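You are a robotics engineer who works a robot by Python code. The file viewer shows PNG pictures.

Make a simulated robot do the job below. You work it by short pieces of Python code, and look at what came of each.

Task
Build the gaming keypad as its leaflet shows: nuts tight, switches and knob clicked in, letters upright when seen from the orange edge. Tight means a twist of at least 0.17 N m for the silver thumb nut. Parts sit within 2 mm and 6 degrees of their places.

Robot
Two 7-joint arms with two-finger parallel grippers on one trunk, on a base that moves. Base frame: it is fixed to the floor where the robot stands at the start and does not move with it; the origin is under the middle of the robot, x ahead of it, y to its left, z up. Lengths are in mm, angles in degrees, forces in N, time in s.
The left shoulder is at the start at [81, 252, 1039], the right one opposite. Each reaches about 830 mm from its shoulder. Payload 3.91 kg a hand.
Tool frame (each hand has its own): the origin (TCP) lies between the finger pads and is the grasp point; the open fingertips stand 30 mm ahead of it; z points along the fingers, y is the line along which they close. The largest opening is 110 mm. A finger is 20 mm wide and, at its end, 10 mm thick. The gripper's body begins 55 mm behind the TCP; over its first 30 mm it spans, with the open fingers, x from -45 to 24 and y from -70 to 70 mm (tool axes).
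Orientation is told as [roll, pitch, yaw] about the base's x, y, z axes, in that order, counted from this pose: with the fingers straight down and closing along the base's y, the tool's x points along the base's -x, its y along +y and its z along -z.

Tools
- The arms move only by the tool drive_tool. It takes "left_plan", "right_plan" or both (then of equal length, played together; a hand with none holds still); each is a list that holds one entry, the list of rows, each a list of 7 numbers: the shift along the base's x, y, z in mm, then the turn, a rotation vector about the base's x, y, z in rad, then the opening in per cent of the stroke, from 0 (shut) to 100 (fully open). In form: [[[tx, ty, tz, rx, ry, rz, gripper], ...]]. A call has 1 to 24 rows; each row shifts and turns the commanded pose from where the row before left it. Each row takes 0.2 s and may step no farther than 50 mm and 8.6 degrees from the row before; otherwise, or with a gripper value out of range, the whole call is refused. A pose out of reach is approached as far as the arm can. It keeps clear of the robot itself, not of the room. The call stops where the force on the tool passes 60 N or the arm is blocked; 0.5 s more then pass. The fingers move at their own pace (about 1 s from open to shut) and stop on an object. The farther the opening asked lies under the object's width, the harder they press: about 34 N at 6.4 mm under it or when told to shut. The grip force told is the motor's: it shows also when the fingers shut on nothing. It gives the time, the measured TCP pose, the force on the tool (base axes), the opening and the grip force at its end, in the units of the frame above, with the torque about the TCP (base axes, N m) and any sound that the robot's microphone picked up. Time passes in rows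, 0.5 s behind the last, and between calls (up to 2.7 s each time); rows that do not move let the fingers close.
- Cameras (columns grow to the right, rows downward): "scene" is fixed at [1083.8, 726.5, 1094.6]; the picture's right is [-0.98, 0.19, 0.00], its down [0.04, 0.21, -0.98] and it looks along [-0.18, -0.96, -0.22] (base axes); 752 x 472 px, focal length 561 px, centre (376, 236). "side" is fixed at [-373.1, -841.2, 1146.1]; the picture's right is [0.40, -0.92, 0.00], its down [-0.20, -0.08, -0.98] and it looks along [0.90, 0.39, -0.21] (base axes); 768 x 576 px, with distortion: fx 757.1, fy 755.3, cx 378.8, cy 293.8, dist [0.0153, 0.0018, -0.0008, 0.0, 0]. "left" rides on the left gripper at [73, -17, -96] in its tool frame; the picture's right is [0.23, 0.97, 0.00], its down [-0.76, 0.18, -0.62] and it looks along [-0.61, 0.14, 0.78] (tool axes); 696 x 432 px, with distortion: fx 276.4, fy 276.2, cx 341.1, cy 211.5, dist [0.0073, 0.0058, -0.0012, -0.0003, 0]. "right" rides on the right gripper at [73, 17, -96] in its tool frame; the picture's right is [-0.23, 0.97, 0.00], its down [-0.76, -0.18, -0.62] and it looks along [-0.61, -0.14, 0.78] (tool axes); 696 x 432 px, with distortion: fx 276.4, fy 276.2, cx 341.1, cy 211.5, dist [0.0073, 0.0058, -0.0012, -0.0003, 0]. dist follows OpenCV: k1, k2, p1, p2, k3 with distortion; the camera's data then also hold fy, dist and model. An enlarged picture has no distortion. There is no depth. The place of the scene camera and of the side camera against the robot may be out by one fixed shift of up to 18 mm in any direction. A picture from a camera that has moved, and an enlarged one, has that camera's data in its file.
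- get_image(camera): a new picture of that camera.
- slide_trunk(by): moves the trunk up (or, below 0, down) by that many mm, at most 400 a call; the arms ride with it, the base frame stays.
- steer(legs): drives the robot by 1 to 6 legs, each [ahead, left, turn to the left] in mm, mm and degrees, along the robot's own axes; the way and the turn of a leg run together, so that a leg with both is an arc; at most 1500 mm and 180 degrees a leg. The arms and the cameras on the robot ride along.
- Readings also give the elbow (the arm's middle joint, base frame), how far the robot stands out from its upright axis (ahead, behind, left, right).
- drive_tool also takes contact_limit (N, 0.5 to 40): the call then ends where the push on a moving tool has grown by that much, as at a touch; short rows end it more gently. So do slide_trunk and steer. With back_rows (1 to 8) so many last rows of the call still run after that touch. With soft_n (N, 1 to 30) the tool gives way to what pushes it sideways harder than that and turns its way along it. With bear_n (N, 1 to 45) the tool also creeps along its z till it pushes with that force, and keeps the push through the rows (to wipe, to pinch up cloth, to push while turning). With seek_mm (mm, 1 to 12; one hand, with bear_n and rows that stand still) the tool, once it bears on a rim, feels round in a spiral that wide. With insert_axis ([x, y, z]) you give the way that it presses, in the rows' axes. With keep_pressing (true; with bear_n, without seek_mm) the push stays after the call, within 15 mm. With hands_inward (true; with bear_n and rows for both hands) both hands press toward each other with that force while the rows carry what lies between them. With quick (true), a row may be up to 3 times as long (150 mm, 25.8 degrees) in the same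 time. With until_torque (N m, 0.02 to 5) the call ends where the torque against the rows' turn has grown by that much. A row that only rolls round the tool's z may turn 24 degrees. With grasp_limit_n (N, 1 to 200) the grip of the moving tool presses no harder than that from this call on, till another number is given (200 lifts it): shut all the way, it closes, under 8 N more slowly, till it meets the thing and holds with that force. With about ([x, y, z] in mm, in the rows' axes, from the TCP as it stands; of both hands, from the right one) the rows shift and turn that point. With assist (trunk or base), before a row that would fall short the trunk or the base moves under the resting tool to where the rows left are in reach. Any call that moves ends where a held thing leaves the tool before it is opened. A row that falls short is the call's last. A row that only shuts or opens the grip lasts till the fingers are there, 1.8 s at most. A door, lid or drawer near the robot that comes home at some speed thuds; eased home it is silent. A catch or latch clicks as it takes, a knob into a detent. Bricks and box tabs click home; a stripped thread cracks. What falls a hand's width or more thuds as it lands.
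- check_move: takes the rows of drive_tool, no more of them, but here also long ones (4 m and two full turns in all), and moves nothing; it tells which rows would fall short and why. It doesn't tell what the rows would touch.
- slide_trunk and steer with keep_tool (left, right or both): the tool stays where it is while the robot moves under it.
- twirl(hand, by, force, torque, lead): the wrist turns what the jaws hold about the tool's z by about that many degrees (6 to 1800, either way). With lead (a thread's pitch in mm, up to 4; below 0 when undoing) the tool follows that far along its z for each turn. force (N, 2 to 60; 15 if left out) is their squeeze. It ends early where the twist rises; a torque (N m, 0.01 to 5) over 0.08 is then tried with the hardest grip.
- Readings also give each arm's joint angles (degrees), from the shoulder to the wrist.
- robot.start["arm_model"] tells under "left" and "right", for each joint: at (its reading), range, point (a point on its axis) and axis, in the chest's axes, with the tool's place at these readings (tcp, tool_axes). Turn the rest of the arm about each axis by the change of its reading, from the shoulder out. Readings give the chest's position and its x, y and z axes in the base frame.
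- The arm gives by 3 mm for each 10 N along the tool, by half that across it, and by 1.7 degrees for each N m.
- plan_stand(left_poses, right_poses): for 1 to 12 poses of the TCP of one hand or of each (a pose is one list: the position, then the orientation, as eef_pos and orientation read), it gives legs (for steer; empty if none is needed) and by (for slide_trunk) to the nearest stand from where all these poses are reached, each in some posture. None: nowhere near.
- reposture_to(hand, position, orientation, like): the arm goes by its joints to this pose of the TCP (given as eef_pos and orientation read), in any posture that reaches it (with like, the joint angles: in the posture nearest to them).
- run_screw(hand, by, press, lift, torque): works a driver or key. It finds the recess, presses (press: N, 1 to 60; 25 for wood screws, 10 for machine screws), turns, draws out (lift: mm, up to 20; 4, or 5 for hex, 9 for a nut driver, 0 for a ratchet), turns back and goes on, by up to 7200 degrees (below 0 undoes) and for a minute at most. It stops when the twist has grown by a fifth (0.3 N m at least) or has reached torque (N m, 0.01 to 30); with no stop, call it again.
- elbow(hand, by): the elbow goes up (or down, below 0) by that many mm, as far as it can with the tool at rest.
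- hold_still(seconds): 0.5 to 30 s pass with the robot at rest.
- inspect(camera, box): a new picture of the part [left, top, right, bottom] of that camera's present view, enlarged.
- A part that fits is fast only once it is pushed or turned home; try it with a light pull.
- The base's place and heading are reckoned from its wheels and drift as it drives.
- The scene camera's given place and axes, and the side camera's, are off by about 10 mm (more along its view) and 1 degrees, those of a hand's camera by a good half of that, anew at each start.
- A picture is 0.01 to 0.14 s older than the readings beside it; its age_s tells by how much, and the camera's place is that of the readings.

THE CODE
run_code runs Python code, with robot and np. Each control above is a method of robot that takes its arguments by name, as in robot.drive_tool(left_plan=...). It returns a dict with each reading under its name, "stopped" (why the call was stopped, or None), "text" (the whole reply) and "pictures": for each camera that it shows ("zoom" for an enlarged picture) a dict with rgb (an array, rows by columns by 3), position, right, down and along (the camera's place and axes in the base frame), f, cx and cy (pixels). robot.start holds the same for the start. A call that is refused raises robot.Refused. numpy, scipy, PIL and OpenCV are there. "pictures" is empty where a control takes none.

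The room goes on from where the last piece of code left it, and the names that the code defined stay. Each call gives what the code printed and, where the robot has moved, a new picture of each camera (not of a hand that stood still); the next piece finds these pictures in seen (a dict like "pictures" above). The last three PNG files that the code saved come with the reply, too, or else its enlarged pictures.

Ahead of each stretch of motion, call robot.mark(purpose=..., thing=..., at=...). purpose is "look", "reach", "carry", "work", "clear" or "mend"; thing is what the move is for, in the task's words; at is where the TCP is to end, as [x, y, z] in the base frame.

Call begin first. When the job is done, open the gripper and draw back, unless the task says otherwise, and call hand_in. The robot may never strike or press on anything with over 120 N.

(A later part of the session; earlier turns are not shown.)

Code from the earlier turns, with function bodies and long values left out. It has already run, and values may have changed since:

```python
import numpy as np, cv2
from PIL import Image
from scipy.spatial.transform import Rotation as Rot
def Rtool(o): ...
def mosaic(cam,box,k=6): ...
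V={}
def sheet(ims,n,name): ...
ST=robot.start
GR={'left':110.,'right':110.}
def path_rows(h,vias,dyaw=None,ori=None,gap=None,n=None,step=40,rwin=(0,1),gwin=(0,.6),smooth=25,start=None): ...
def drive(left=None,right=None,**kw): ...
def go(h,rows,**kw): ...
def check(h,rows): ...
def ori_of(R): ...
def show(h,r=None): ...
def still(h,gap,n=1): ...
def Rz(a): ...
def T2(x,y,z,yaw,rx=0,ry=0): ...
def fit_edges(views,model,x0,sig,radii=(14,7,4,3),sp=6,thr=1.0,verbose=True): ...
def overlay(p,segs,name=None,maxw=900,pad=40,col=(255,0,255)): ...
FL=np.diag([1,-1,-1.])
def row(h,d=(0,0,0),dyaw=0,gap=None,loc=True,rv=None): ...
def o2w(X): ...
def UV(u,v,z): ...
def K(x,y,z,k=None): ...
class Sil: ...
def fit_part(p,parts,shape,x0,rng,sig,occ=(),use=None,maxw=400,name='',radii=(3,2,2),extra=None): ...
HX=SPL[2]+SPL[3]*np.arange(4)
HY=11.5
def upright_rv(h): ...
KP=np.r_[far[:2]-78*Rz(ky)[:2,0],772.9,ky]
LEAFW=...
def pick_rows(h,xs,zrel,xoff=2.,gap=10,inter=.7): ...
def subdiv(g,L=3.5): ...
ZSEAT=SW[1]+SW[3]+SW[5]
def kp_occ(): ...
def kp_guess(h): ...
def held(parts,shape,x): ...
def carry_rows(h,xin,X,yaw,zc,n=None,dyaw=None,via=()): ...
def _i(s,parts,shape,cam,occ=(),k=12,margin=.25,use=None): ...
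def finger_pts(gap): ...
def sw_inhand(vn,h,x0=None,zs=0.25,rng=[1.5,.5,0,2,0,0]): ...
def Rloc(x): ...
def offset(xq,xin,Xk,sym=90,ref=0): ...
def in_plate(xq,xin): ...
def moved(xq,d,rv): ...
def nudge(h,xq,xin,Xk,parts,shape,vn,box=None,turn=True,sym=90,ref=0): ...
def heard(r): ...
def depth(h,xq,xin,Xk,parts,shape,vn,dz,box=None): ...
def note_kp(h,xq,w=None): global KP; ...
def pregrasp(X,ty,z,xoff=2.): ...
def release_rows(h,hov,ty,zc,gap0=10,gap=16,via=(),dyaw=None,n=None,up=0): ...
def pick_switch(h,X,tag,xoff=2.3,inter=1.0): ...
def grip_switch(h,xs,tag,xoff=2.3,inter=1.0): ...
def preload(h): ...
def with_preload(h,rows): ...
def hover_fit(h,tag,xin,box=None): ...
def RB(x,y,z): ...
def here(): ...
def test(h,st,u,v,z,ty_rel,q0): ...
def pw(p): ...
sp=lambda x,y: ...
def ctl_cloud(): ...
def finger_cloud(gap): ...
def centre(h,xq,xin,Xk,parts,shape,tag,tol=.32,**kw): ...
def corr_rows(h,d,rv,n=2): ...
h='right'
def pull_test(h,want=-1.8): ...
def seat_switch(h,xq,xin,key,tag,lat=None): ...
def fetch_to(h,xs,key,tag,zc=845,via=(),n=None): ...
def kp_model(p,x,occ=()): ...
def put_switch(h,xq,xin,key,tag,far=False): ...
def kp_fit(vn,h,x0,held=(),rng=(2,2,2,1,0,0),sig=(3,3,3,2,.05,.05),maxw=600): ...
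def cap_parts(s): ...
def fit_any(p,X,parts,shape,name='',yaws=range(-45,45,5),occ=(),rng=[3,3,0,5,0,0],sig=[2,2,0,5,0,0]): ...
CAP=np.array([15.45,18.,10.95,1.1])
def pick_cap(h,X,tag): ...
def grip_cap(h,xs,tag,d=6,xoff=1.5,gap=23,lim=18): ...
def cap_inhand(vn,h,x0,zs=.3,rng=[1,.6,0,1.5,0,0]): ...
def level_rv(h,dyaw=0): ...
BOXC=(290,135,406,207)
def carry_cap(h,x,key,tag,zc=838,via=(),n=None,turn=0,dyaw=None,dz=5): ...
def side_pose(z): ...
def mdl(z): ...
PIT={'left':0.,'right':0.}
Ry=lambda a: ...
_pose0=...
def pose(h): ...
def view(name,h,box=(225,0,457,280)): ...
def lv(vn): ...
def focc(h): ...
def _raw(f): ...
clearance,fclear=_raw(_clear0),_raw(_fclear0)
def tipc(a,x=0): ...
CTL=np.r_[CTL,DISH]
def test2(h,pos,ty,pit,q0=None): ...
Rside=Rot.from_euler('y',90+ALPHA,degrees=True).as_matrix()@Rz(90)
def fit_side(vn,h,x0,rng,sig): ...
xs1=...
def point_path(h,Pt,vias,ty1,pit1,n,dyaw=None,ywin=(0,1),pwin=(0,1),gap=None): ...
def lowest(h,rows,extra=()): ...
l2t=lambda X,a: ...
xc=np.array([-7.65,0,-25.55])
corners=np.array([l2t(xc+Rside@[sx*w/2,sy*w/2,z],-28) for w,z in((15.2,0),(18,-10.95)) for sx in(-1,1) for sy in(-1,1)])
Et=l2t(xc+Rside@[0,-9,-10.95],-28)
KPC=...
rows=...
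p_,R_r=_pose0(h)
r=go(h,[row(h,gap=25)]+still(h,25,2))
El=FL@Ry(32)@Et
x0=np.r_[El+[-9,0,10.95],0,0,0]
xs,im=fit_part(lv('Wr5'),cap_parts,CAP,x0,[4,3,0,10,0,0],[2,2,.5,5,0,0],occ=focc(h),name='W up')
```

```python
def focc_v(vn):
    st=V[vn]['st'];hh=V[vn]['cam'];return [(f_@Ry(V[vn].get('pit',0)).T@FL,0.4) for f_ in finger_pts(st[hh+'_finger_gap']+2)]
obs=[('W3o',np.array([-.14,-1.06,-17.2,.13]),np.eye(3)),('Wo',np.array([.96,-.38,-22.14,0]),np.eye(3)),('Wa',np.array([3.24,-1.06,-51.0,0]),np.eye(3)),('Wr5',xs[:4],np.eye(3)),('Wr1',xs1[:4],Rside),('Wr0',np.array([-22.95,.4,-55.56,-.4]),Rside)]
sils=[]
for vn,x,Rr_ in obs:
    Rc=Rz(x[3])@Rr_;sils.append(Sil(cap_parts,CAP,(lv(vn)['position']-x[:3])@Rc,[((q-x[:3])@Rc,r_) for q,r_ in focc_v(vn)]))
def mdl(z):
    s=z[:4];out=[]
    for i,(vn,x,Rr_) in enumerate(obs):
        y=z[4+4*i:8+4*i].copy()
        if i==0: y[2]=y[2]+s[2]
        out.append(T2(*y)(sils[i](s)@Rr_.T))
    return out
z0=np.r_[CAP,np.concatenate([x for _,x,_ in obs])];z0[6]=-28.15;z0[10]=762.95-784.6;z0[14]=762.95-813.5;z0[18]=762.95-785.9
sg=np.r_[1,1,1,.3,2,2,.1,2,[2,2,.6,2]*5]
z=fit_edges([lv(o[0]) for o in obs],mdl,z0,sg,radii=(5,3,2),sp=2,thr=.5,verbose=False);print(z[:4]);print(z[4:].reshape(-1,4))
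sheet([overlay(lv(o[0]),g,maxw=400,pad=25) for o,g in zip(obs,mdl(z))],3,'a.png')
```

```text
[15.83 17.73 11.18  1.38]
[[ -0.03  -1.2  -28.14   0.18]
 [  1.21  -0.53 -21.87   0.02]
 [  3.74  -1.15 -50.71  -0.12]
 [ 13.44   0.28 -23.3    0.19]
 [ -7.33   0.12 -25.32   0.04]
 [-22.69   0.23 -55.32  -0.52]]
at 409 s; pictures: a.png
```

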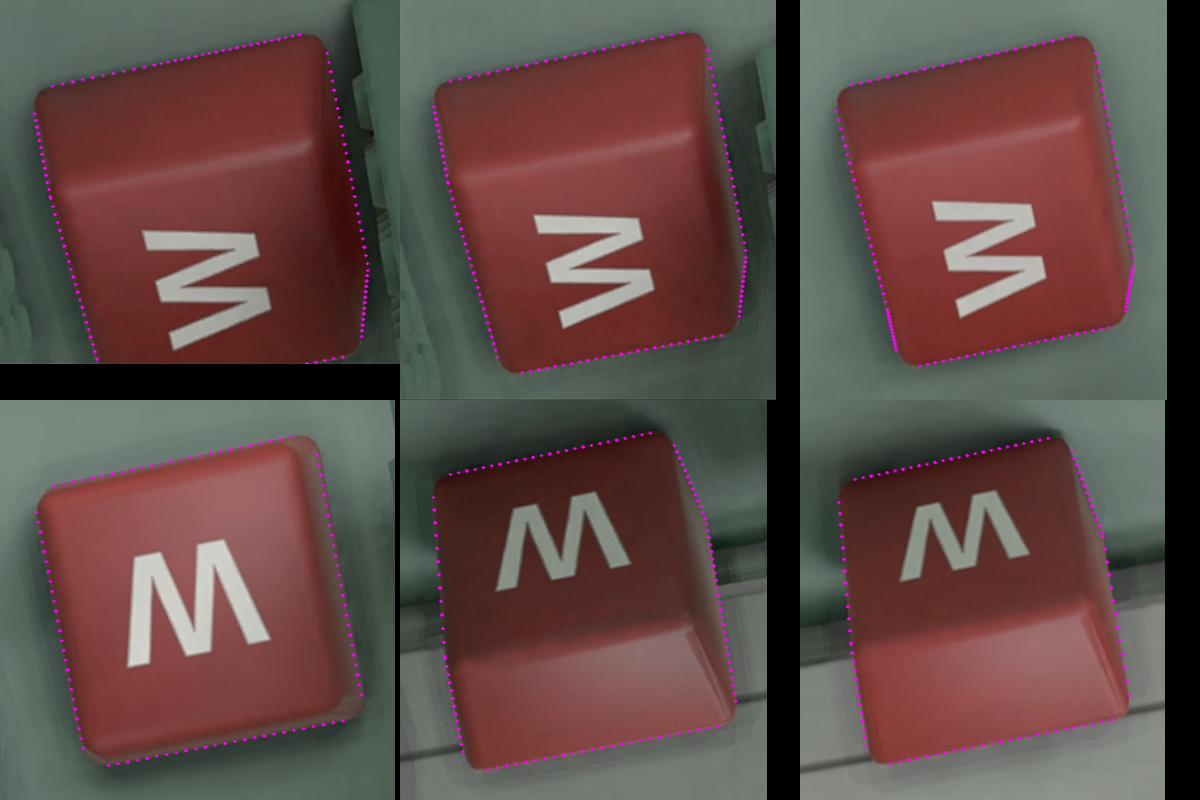

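```python
CAP=z[:4].copy();ZCAP=752+CAP[2];xs=z[16:20].copy()
CORN=np.array([-10,0,28.15]);TH=18.
p_,R_v=pose(h);capw=p_+R_v@FL@xs[:3]
rows=point_path(h,CORN,[capw-[0,0,5.0]],ori_of(R_v)[2]+xs[3],TH,3,gap=23)+still(h,23,2)
robot.mark(purpose='reach',thing='red W cap',at=list(map(float,pose(h)[0]+np.array(rows)[:,:3].sum(0))))
r=drive(right=rows);PIT[h]=TH;show(h)
BOXC=(292,148,408,220)
def cap_view(vn,h,x0,rng,zs):
    view(vn,h,BOXC);x,im=fit_part(lv(vn),cap_parts,CAP,x0,rng,[2,1,zs,3,0,0],occ=focc(h),name=vn,radii=(4,3,2));print('   corner from top centre',tipc(PIT[h],-10)-x[:3]);return x,im
x,im=cap_view('Wc0',h,np.r_[tipc(TH,-10)+[0,0,5],0,0,0],[2,2,0,2,0,0],.6);sheet([V['Wc0']['rgb'],im],2,'a.png')
```

```text
max row 5.2 4.7
right t 410.1 pos [ 831.77 -375.73  787.96] ori [ -0.1   -0.13 -15.94] F [-0.8, -0.5, 0.8] T [0.01, -0.01, -0.03] gap 24.4 0.0 q [108.8, 6.3, -86.5, 93.2, -101.5, 74.9, -8.7] elbow [1152.9, -543.2, 962.5] | stopped: None
Wc0 fit [ -0.82  -0.73 -25.17   0.15   0.     0.  ] score 1.00
   corner from top centre [ 0.01  0.73 -4.7 ]
at 410 s; pictures: scene, right, side, a.png
```

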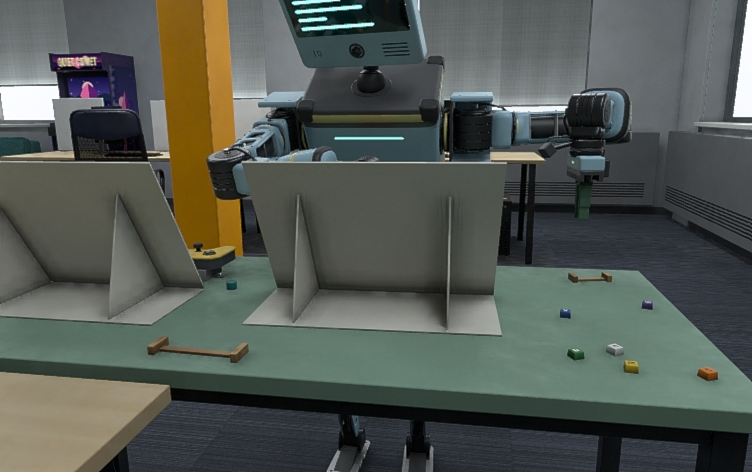

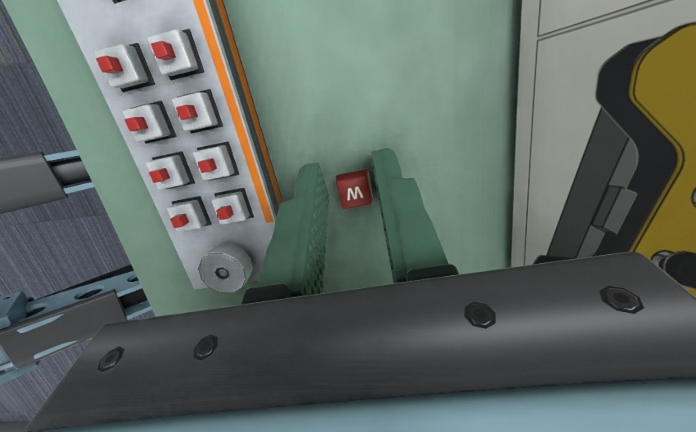

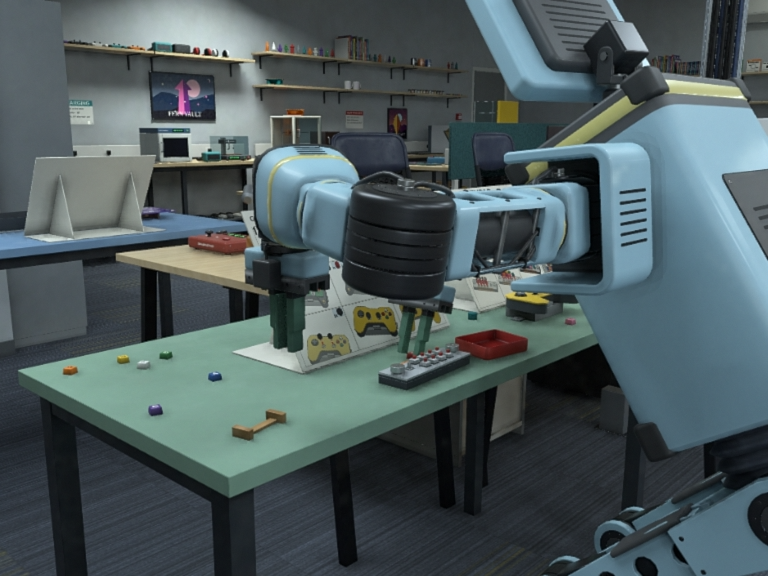

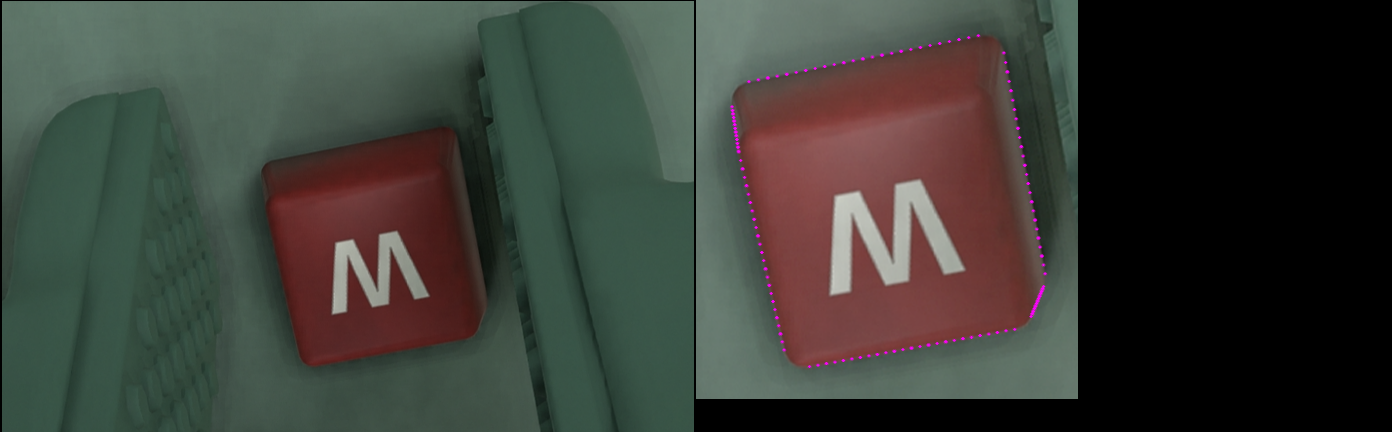

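```python
r=drive(right=[row(h,gap=0)]+still(h,0,2),grasp_limit_n=8);show(h);print(ST['right_mean force'])
xa,im=cap_view('Wc1',h,x*[1,0,1,1,0,0],[1,1,0,3,0,0],.1)
robot.mark(purpose='carry',thing='red W cap',at=list(map(float,pose(h)[0]+[0,0,3])))
r=go(h,[row(h,(0,0,1.5))]*2+still(h,0,5));print(ST['right_mean force'])
xb,im=cap_view('Wc2',h,xa,[1,1,0,3,0,0],.1);sheet([V['Wc1']['rgb'],V['Wc2']['rgb']],2,'a.png')
```

```text
right t 411.5 pos [ 831.56 -375.75  787.87] ori [ -0.11  -0.13 -15.94] F [0.0, -0.9, -0.6] T [0.03, 0.04, 0.0] gap 15.6 8.6 q [108.8, 6.3, -86.5, 93.2, -101.5, 74.9, -8.7] elbow [1152.9, -543.2, 962.5] | stopped: None
[-0.09, 0.01, 0.15]
Wc1 fit [ -0.88  -0.06 -25.12   0.24   0.     0.  ] score 0.99
   corner from top centre [ 0.07  0.06 -4.74]
right t 413.0 pos [ 829.98 -376.42  791.83] ori [ -0.22  -0.03 -15.98] F [0.5, -0.2, 0.0] T [-0.01, -0.02, 0.0] gap 15.6 8.8 q [109.0, 6.3, -86.3, 93.3, -101.4, 75.1, -8.6] elbow [1154.8, -546.3, 964.1] | stopped: None
[-0.07, -0.02, 0.01]
Wc2 fit [ -0.87  -0.06 -25.1    0.33   0.     0.  ] score 0.98
   corner from top centre [ 0.06  0.06 -4.76]
at 413 s; pictures: scene, right, side, a.png
```

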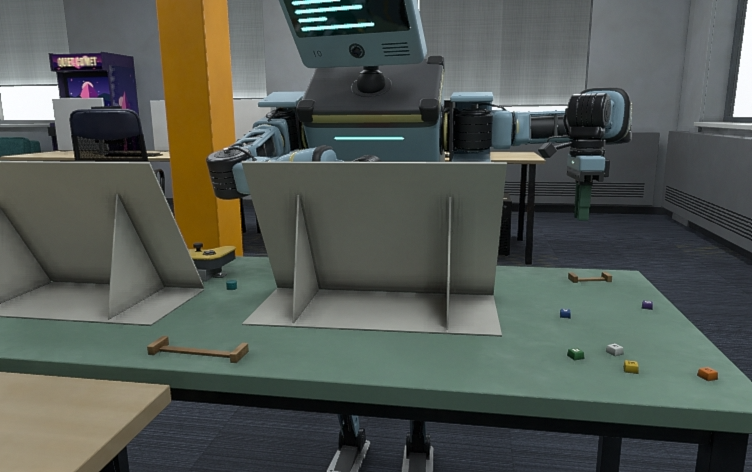

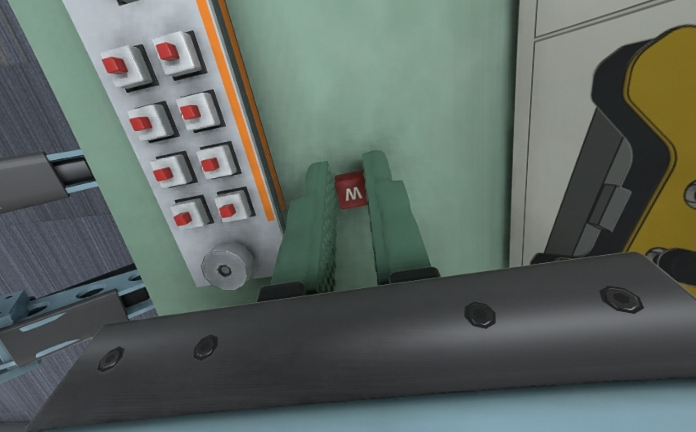

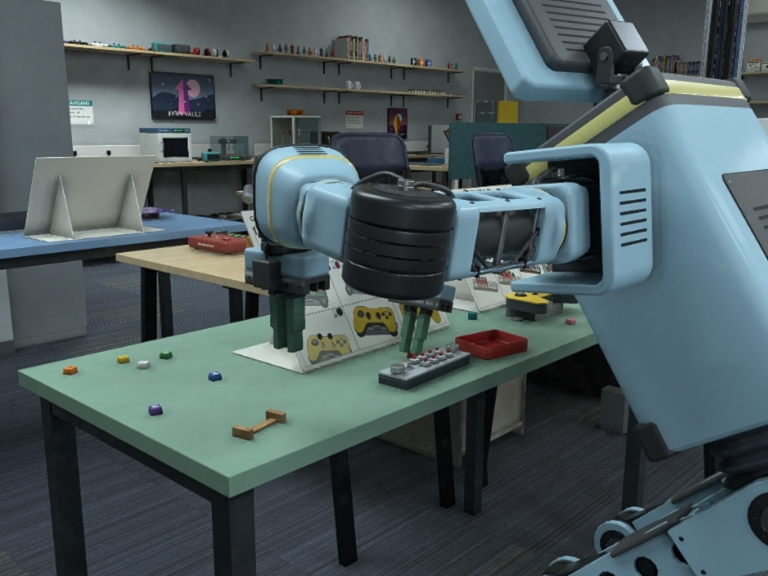

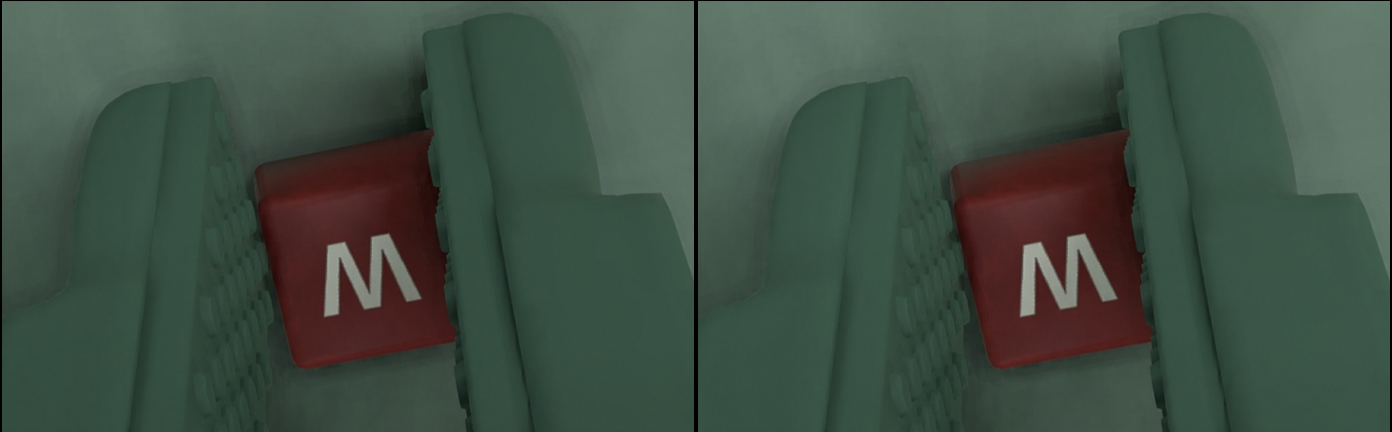

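```python
xr=xb.copy();Ct=l2t(xr[:3],TH);p_,R_r=_pose0(h);capw=p_+R_r@Ct
rows=point_path(h,Ct,[np.r_[UV(500,455,0)[:2],capw[2]+1.5]],KP[3]-270-xr[3],TH,11)+still(h,0,2)
print(lowest(h,rows),fclear(h,rows,np.r_[CTL,KPC]),fclear(h,rows,LEAFW));clearance(right=rows)
robot.mark(purpose='carry',thing='red W cap',at=list(map(float,pose(h)[0]+np.array(rows)[:,:3].sum(0))))
r=go(h,rows)
xb,im=cap_view('Wc3',h,xr,[1,1,0,3,0,0],.1);sheet([V['Wc2']['rgb'],V['Wc3']['rgb']],2,'a.png')
```

```text
max row 1.8 8.23
[9.9, 10.0, 10.2, 10.3, 10.5, 10.6, 10.8, 11.0, 11.1, 11.2, 11.3, 11.3, 11.3] (np.float64(21.7), 4) (np.float64(49.1), 0)
clearance {'left': (239, 0, 15), 'right': (54, 0, 8), 'between': (194, 10)} q end {'left': [117.0, 100.0, -76.0, 125.0, -85.0, 96.0, -60.0], 'right': [104.0, -5.0, -84.0, 94.0, -127.0, 99.0, 90.0]}
right t 415.7 pos [ 813.51 -376.66  790.  ] ori [   0.44    0.17 -106.21] F [-0.2, 0.1, 0.6] T [-0.02, 0.0, 0.0] gap 15.6 8.1 q [105.8, -5.3, -86.1, 93.8, -125.5, 97.6, 91.0] elbow [1086.3, -527.6, 946.2] | stopped: None
Wc3 fit [ -0.94  -0.13 -25.09  -0.11   0.     0.  ] score 0.99
   corner from top centre [ 0.13  0.13 -4.77]
at 416 s; pictures: scene, right, side, a.png
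```

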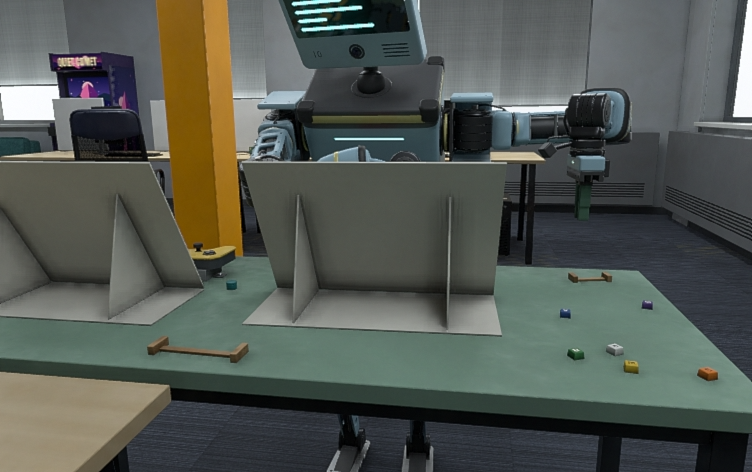

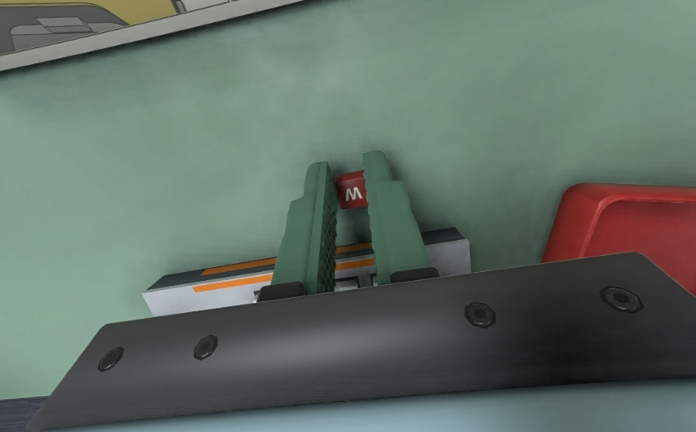

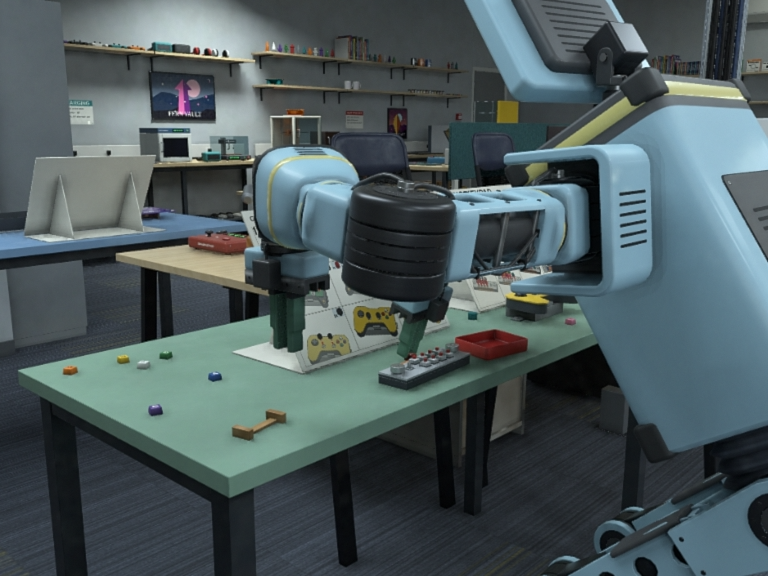

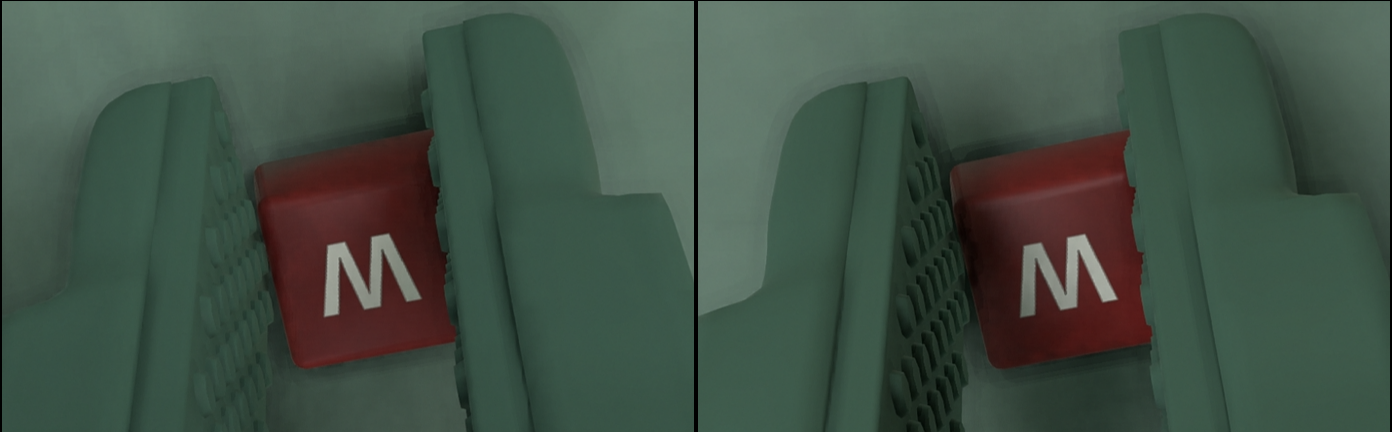

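```python
BOXQ=(240,80,470,222)
def carry_cap(h,x,key,tag,zc=832,via=(),n=None,turn=0,dyaw=None,dz=5):
    hole=np.array([HX[key[0]],key[1]*HY,0]);rows,tg=carry_rows(h,x,K(*hole[:2],ZSEAT+CAP[2]+dz),KP[3]-turn,zc,via=via,n=n,dyaw=dyaw);rows=with_preload(h,rows)+still(h,0,2)
    robot.mark(purpose='carry',thing=tag+' cap',at=list(map(float,tg)))
    r=go(h,rows)
    if r['stopped'] or ST[h+'_finger_gap']<13: return None,x
    view(tag+'h',h,BOXQ);x2,im=fit_part(lv(tag+'h'),cap_parts,CAP,x,None,[2,1,.05,3,0,0],occ=focc(h),name='in hand')
    xq,im2=kp_fit(tag+'h',h,kp_guess(h),held(cap_parts,CAP,x2),rng=(3,3,3,1,0,0),maxw=800);sheet([im2,im],2,'b.png');note_kp(h,xq)
    print('off stem',in_plate(xq,x2)-hole-[0,0,ZSEAT+CAP[2]],'yaw',(x2[3]-xq[3]+45)%90-45);return xq,x2
xr=np.array([-.88,-.06,-25.1,.15,0,0])
xq,xr=carry_cap(h,xr,(1,1),'red W',turn=90,n=8)
```

```text
right t 418.0 pos [ 780.49 -444.17  829.29] ori [  -0.17   -0.29 -106.05] F [1.0, 0.7, 0.1] T [0.0, 0.03, -0.01] gap 15.6 8.4 q [116.7, -8.6, -90.9, 104.5, -113.4, 97.2, 107.3] elbow [1072.1, -514.6, 1000.2] | stopped: None
in hand fit [ -0.93  -0.03 -25.12   0.04   0.     0.  ] score 1.00
red Wh plate [ 10.46  25.96 -55.94  89.81  -0.34   0.05] n 591 score 0.99
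off stem [-0.17 -0.38  7.26] yaw 0.2302198794216963
at 418 s; pictures: scene, right, side, b.png
```

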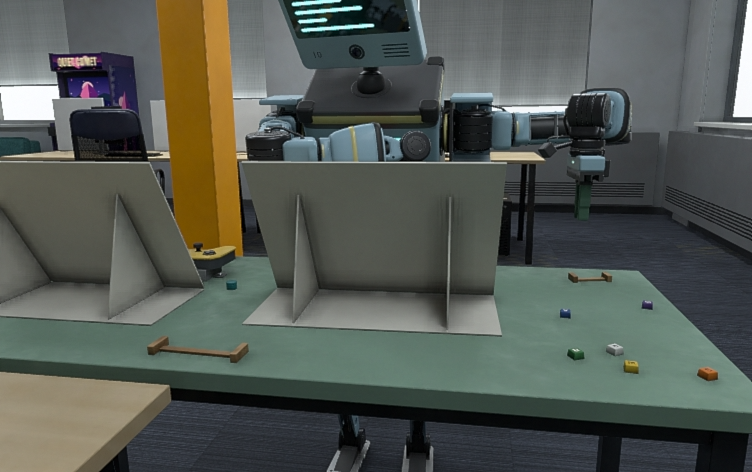

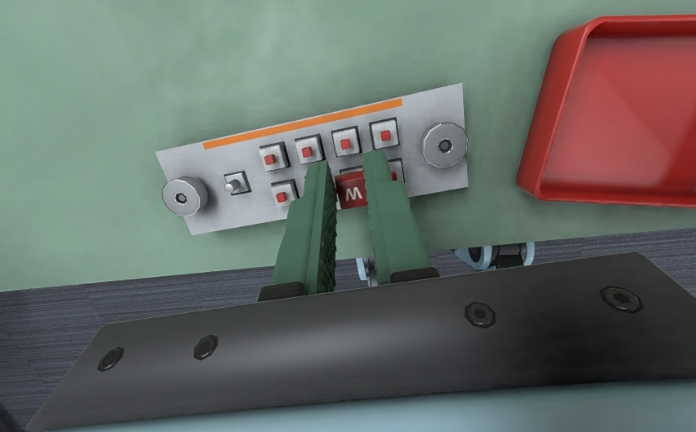

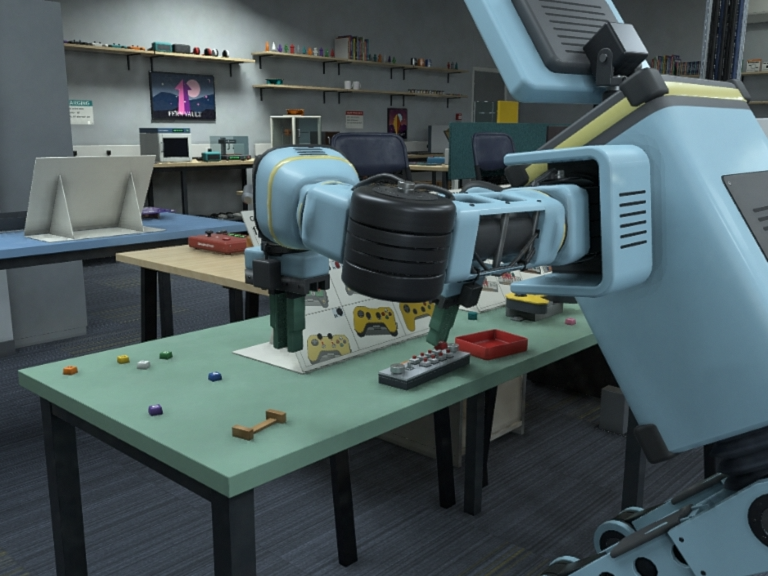

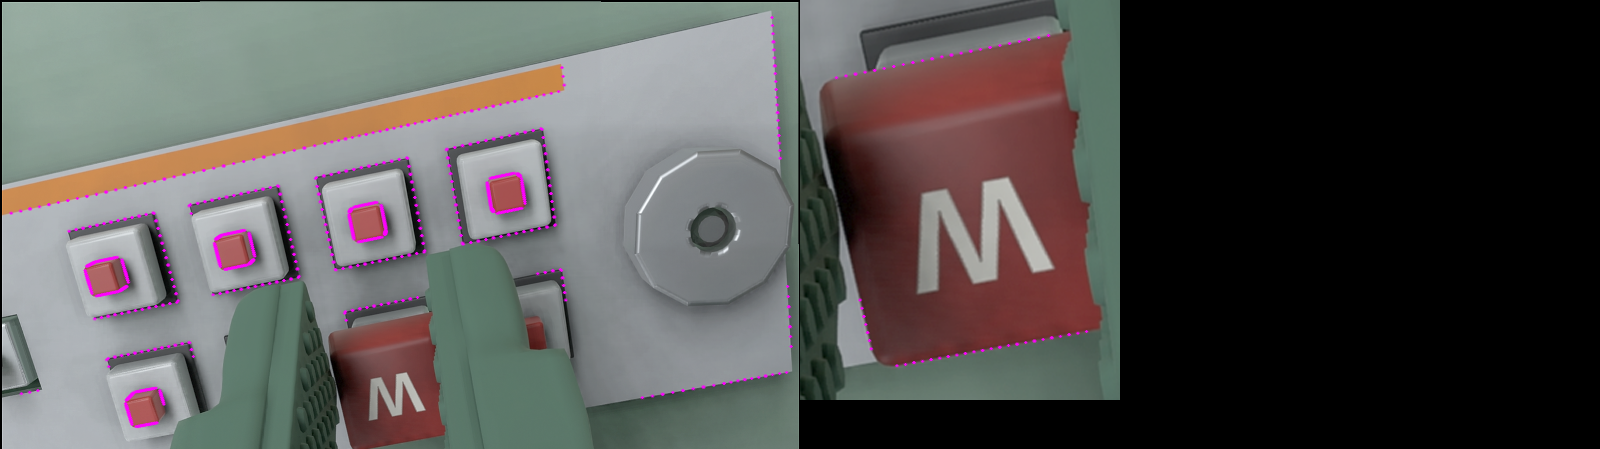

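```python
BOXN=(270,110,440,215);ZC0=ZSEAT+CAP[2]
def cap_state(h,vn,xq,xin,key,dz=0,show_=True):
    view(vn,h,BOXN);x2,im=fit_part(lv(vn),cap_parts,CAP,xin,None,[2,1,.05,3,0,0],occ=focc(h),name='in hand')
    xq,im2=kp_fit(vn,h,xq+[0,0,dz,0,0,0],held(cap_parts,CAP,x2),rng=(1.5,1.5,2.5,.5,0,0),maxw=700)
    e=in_plate(xq,x2)-[HX[key[0]],key[1]*HY,ZC0];print('base from stem top',e,'yaw %.2f'%((x2[3]-xq[3]+45)%90-45));sheet([im2,im],2,'a.png');return xq,x2,e
def cap_move(h,xq,xin,key,zb,gain=1.):
    e=in_plate(xq,xin)-[HX[key[0]],key[1]*HY,ZC0];Xk=np.array([HX[key[0]]+e[0]*(1-gain),key[1]*HY+e[1]*(1-gain),ZC0+zb])
    d,rv=offset(xq,xin,Xk);rv=np.array([0,0,rv[2] if abs(rv[2])>np.radians(.4) else 0]);d=T2(*xq)(Xk)-Rot.from_rotvec(rv).as_matrix()@np.array(xin[:3])
    r=drive(**{h:corr_rows(h,d,rv,1 if abs(d[2])<2 else 2)});return moved(xq,d,rv)
key=(1,1)
robot.mark(purpose='carry',thing='red W cap',at=list(map(float,pose(h)[0]-[0,0,12])))
xq=cap_move(h,xq,xr,key,1.6,.8);xq,xr,e=cap_state(h,'Wn0',xq,xr,key)
if np.abs(e[:2]).max()<.9:
    z0=pose(h)[0][2]
    rows=[row(h,Rz(KP[3])@np.r_[-.65*e[:2],0]+[0,0,-.3],loc=False)]+[row(h,(0,0,-.9))]*9
    r=go(h,rows,contact_limit=2.5);print(heard(r)[:1]);xq,x2,e=cap_state(h,'Wn1',xq,xr,key,z0-pose(h)[0][2])
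```

```text
in hand fit [ -0.94  -0.05 -25.12   0.07   0.     0.  ] score 1.00
Wn0 plate [ 10.48  25.96 -50.73  89.84  -0.37   0.16] n 495 score 0.98
base from stem top [-0.22 -0.32  2.  ] yaw 0.24
STOPPED stopped in row 7 (right hand): the force on the tool changed by as much as was asked; the commanded pose now lies on the row's line, as far along as the tool got
right t 420.8 pos [ 778.77 -443.4   822.32] ori [  -0.16   -0.2  -106.04] F [0.7, -0.9, 0.5] T [0.0, 0.01, 0.05] gap 15.6 8.8 q [116.0, -8.8, -91.8, 104.4, -114.2, 96.7, 107.7] elbow [1071.9, -517.2, 1001.8] | stopped: stopped in row 7 (right hand): the force on the tool changed by as much as was asked; the commanded pose now lies on the row's line, as far along as the tool got
["stopped in row 7 (right hand): the force on the tool changed by as much as was asked; the commanded pose now lies on the row's line, as far along as the tool got"]
in hand fit [ -0.93  -0.06 -25.12   0.02   0.     0.  ] score 0.99
Wn1 plate [ 11.84  25.36 -47.91  89.84  -0.3    0.15] n 497 score 0.99
base from stem top [ 0.38  1.09 -0.81] yaw 0.19
at 421 s; pictures: scene, right, side, a.png
```

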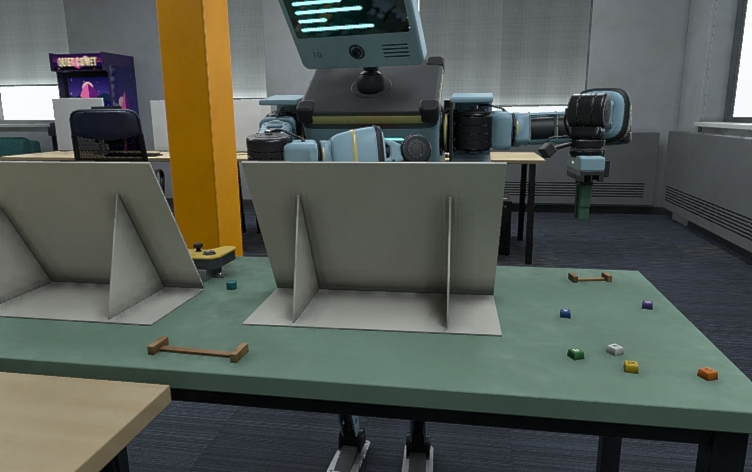

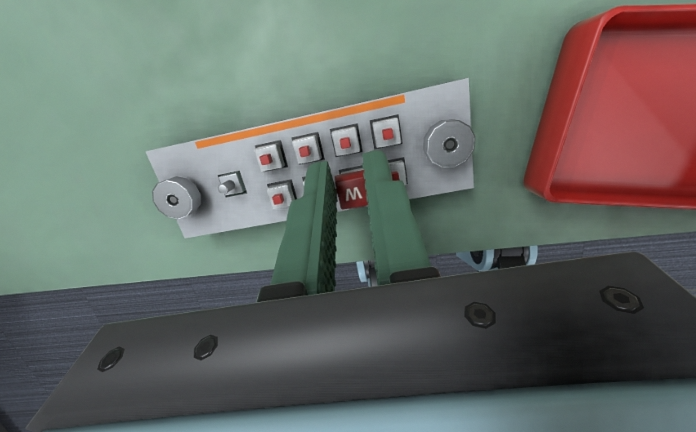

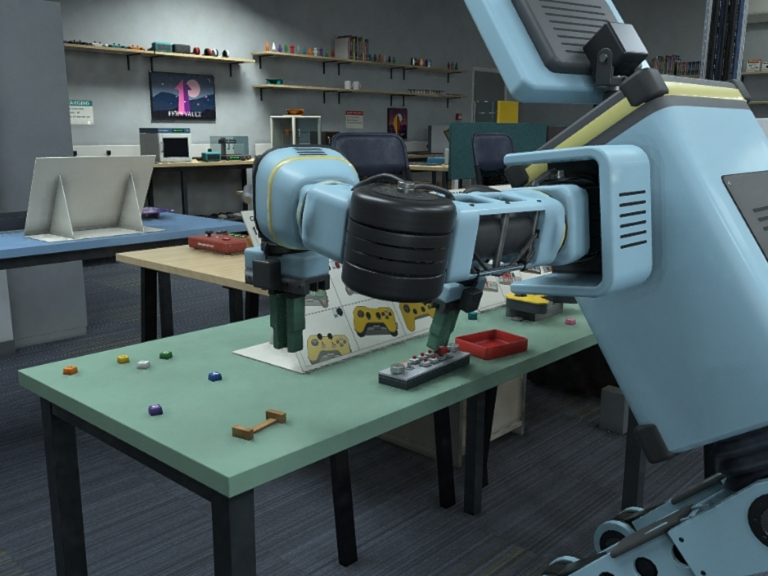

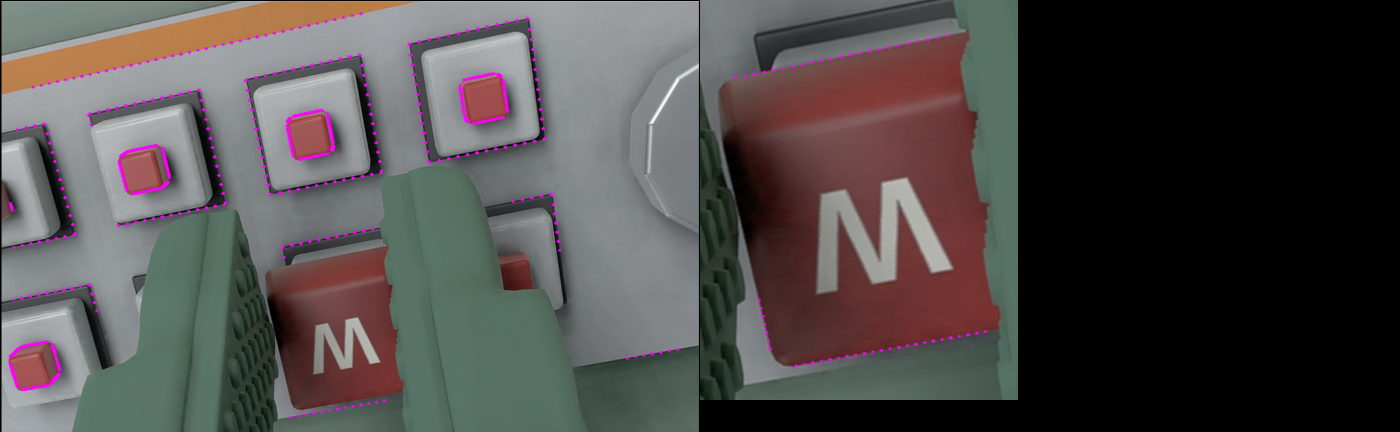

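```python
r=drive(right=[row(h,Rz(KP[3])@np.r_[-.6*e[:2],0]+[0,0,.1],loc=False)]+still(h,0,3));print(ST['right_mean force'])
xq,x2,e=cap_state(h,'Wn2',xq,xr,key)
```

```text
[0.12, 0.03, -0.14]
in hand fit [ -0.93  -0.06 -25.12  -0.02   0.     0.  ] score 0.99
Wn2 plate [ 11.03  25.4  -47.    89.84  -0.35   0.07] n 474 score 0.99
base from stem top [ 0.37  0.26 -1.68] yaw 0.14
at 422 s; pictures: scene, side, a.png
```

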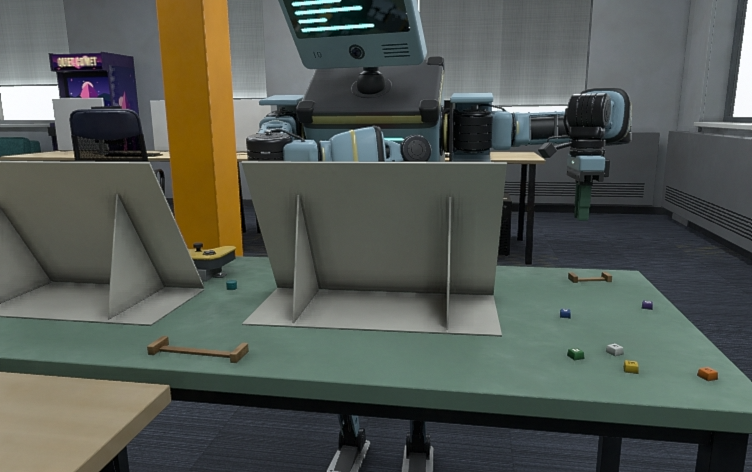

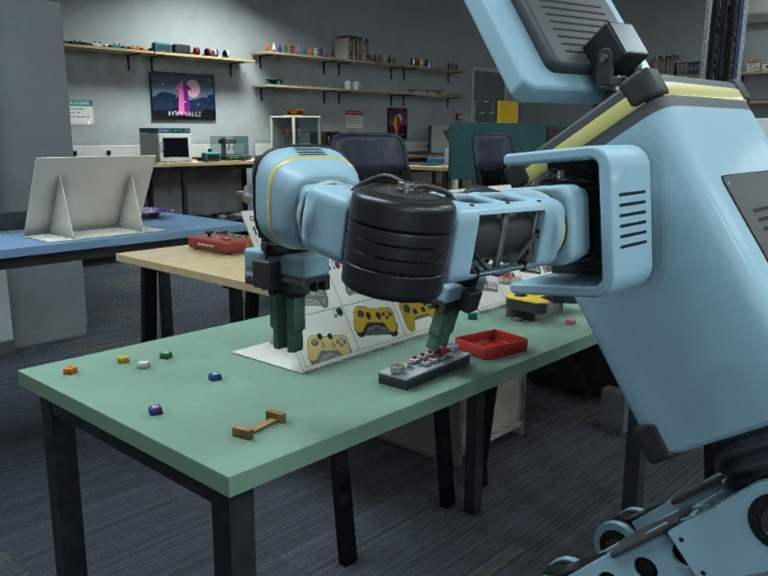

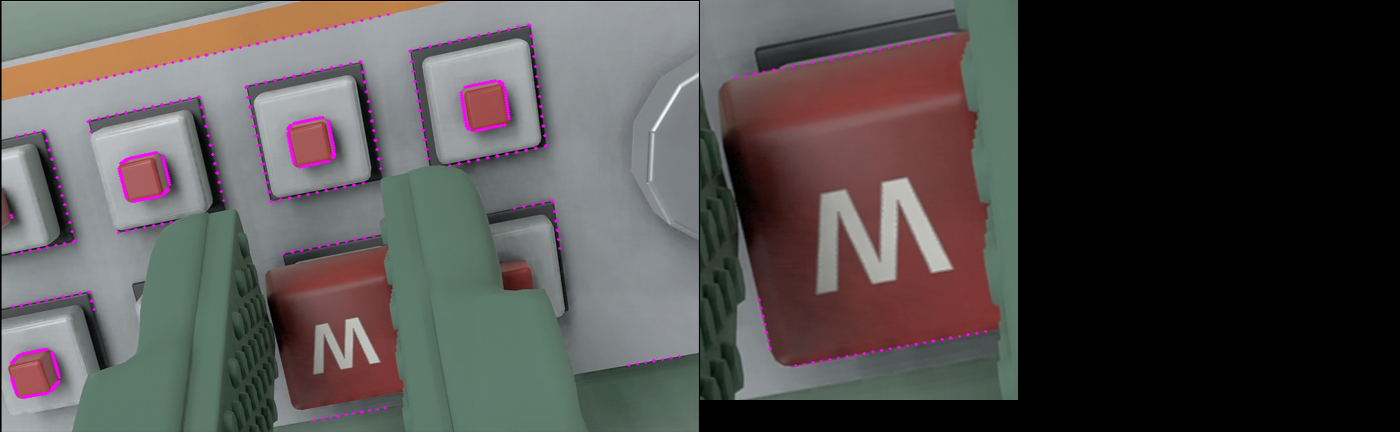

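```python
robot.mark(purpose='work',thing='red W cap',at=list(map(float,pose(h)[0]-[0,0,4])))
z0=pose(h)[0][2]
r=go(h,[row(h,(0,0,-.8))]*8,contact_limit=3);print(heard(r)[:1]);xq,x2,e=cap_state(h,'Wn3',xq,xr,key,z0-pose(h)[0][2])
V['tmp']=mosaic('side',(415,325,465,365));Image.fromarray(V['tmp']['rgb']).resize((900,720),Image.LANCZOS).save('b.png')
```

```text
STOPPED stopped in row 8 (right hand): the force on the tool changed by as much as was asked; the commanded pose now lies on the row's line, as far along as the tool got
right t 423.7 pos [ 780.69 -444.07  816.37] ori [  -0.13   -0.27 -106.02] F [0.7, 1.0, 0.7] T [0.02, 0.0, -0.01] gap 15.6 8.6 q [115.6, -8.6, -92.2, 104.3, -114.7, 96.3, 107.5] elbow [1072.5, -517.4, 996.5] | stopped: stopped in row 8 (right hand): the force on the tool changed by as much as was asked; the commanded pose now lies on the row's line, as far along as the tool got
["stopped in row 8 (right hand): the force on the tool changed by as much as was asked; the commanded pose now lies on the row's line, as far along as the tool got"]
in hand fit [ -0.92  -0.05 -25.1    0.14   0.     0.  ] score 1.00
Wn3 plate [ 10.89  25.74 -43.36  89.83  -0.35   0.13] n 448 score 0.99
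base from stem top [ 0.02  0.12 -5.33] yaw 0.30
at 424 s; pictures: scene, right, side, a.png, b.png
```

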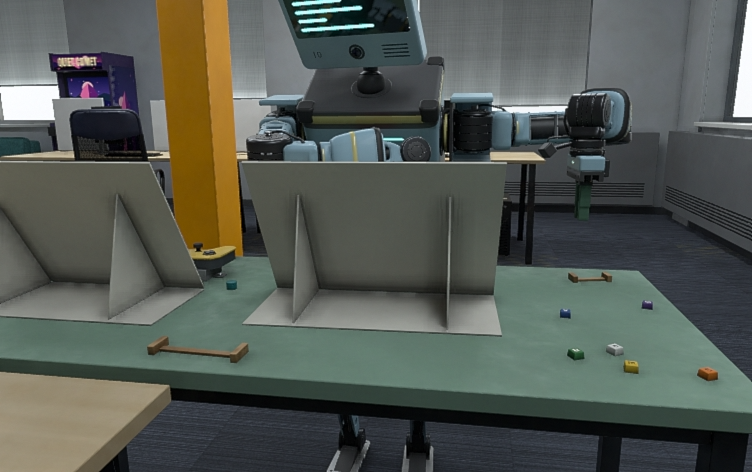

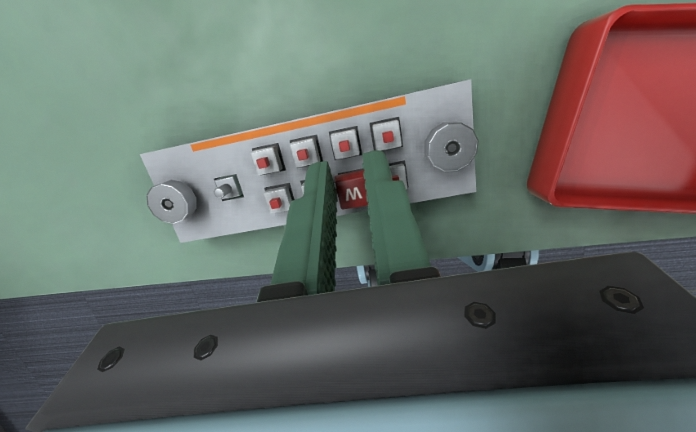

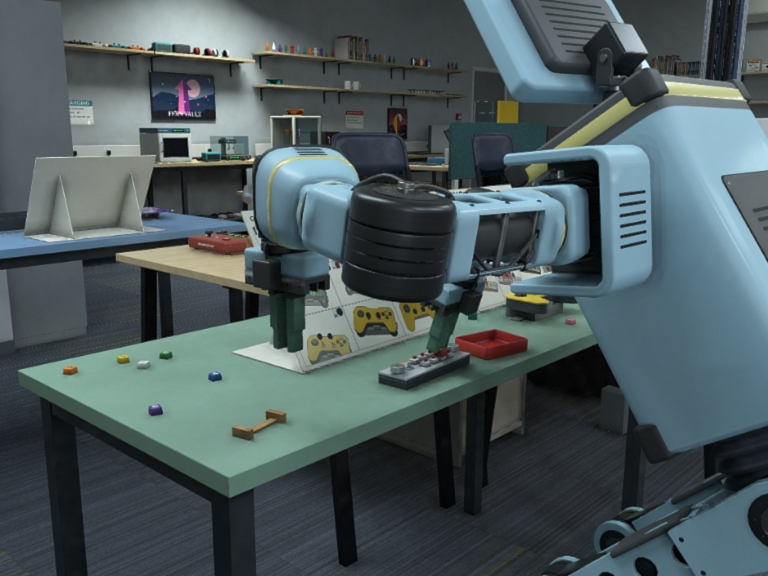

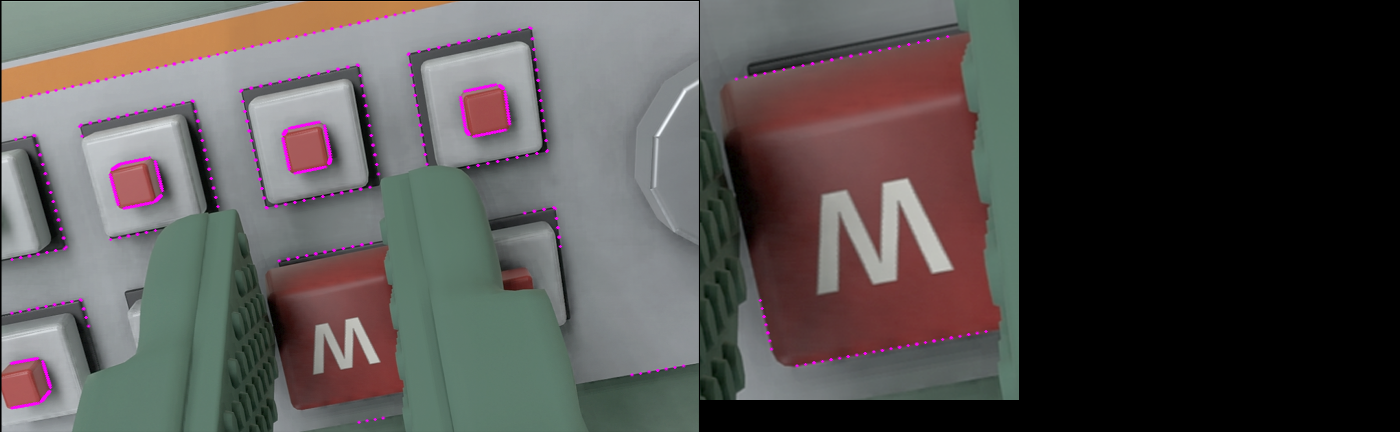

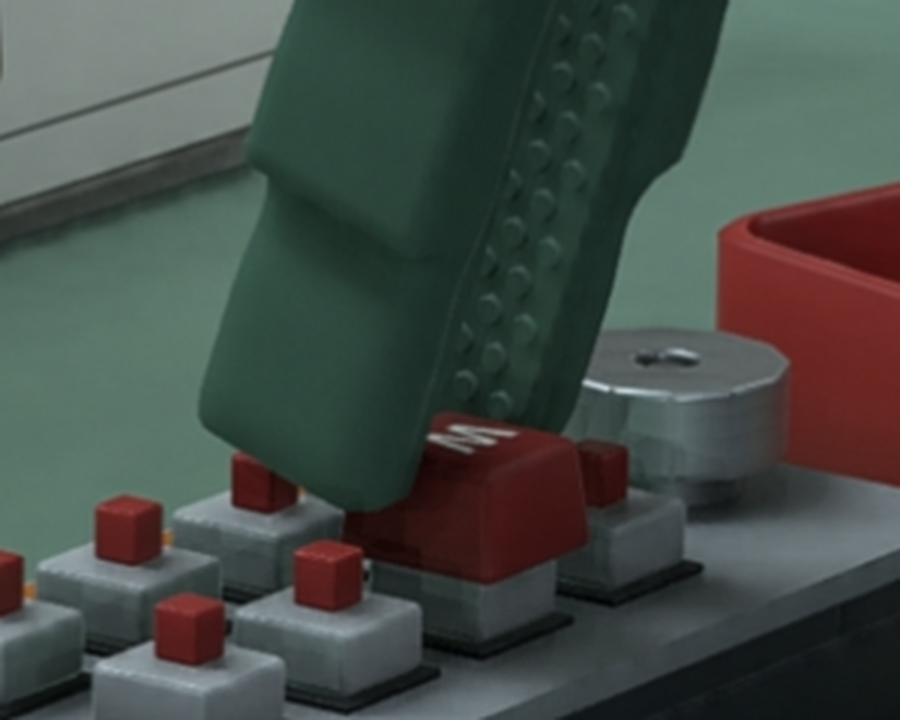

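```python
z0=pose(h)[0][2]
r=go(h,[row(h,(0,0,-.7))]*4+still(h,0,2),contact_limit=8);print(heard(r)[:1],ST.get('right_mean force'));xq,x2,e=cap_state(h,'Wn4',xq,xr,key,0)
```

```text
right t 425.0 pos [ 779.71 -444.79  817.01] ori [  -0.07    0.07 -106.17] F [1.5, 2.3, 5.7] T [0.11, -0.04, 0.01] gap 15.6 8.4 q [115.6, -8.7, -92.3, 104.4, -114.9, 96.4, 107.8] elbow [1072.5, -517.4, 996.5] | stopped: None
[] [0.88, 2.42, 5.04]
in hand fit [ -0.91  -0.06 -25.1    0.12   0.     0.  ] score 1.00
Wn4 plate [ 10.87  25.61 -43.33  89.91  -0.03   0.08] n 446 score 1.00
base from stem top [ 0.18  0.24 -5.4 ] yaw 0.21
at 425 s; pictures: scene, side, a.png
```

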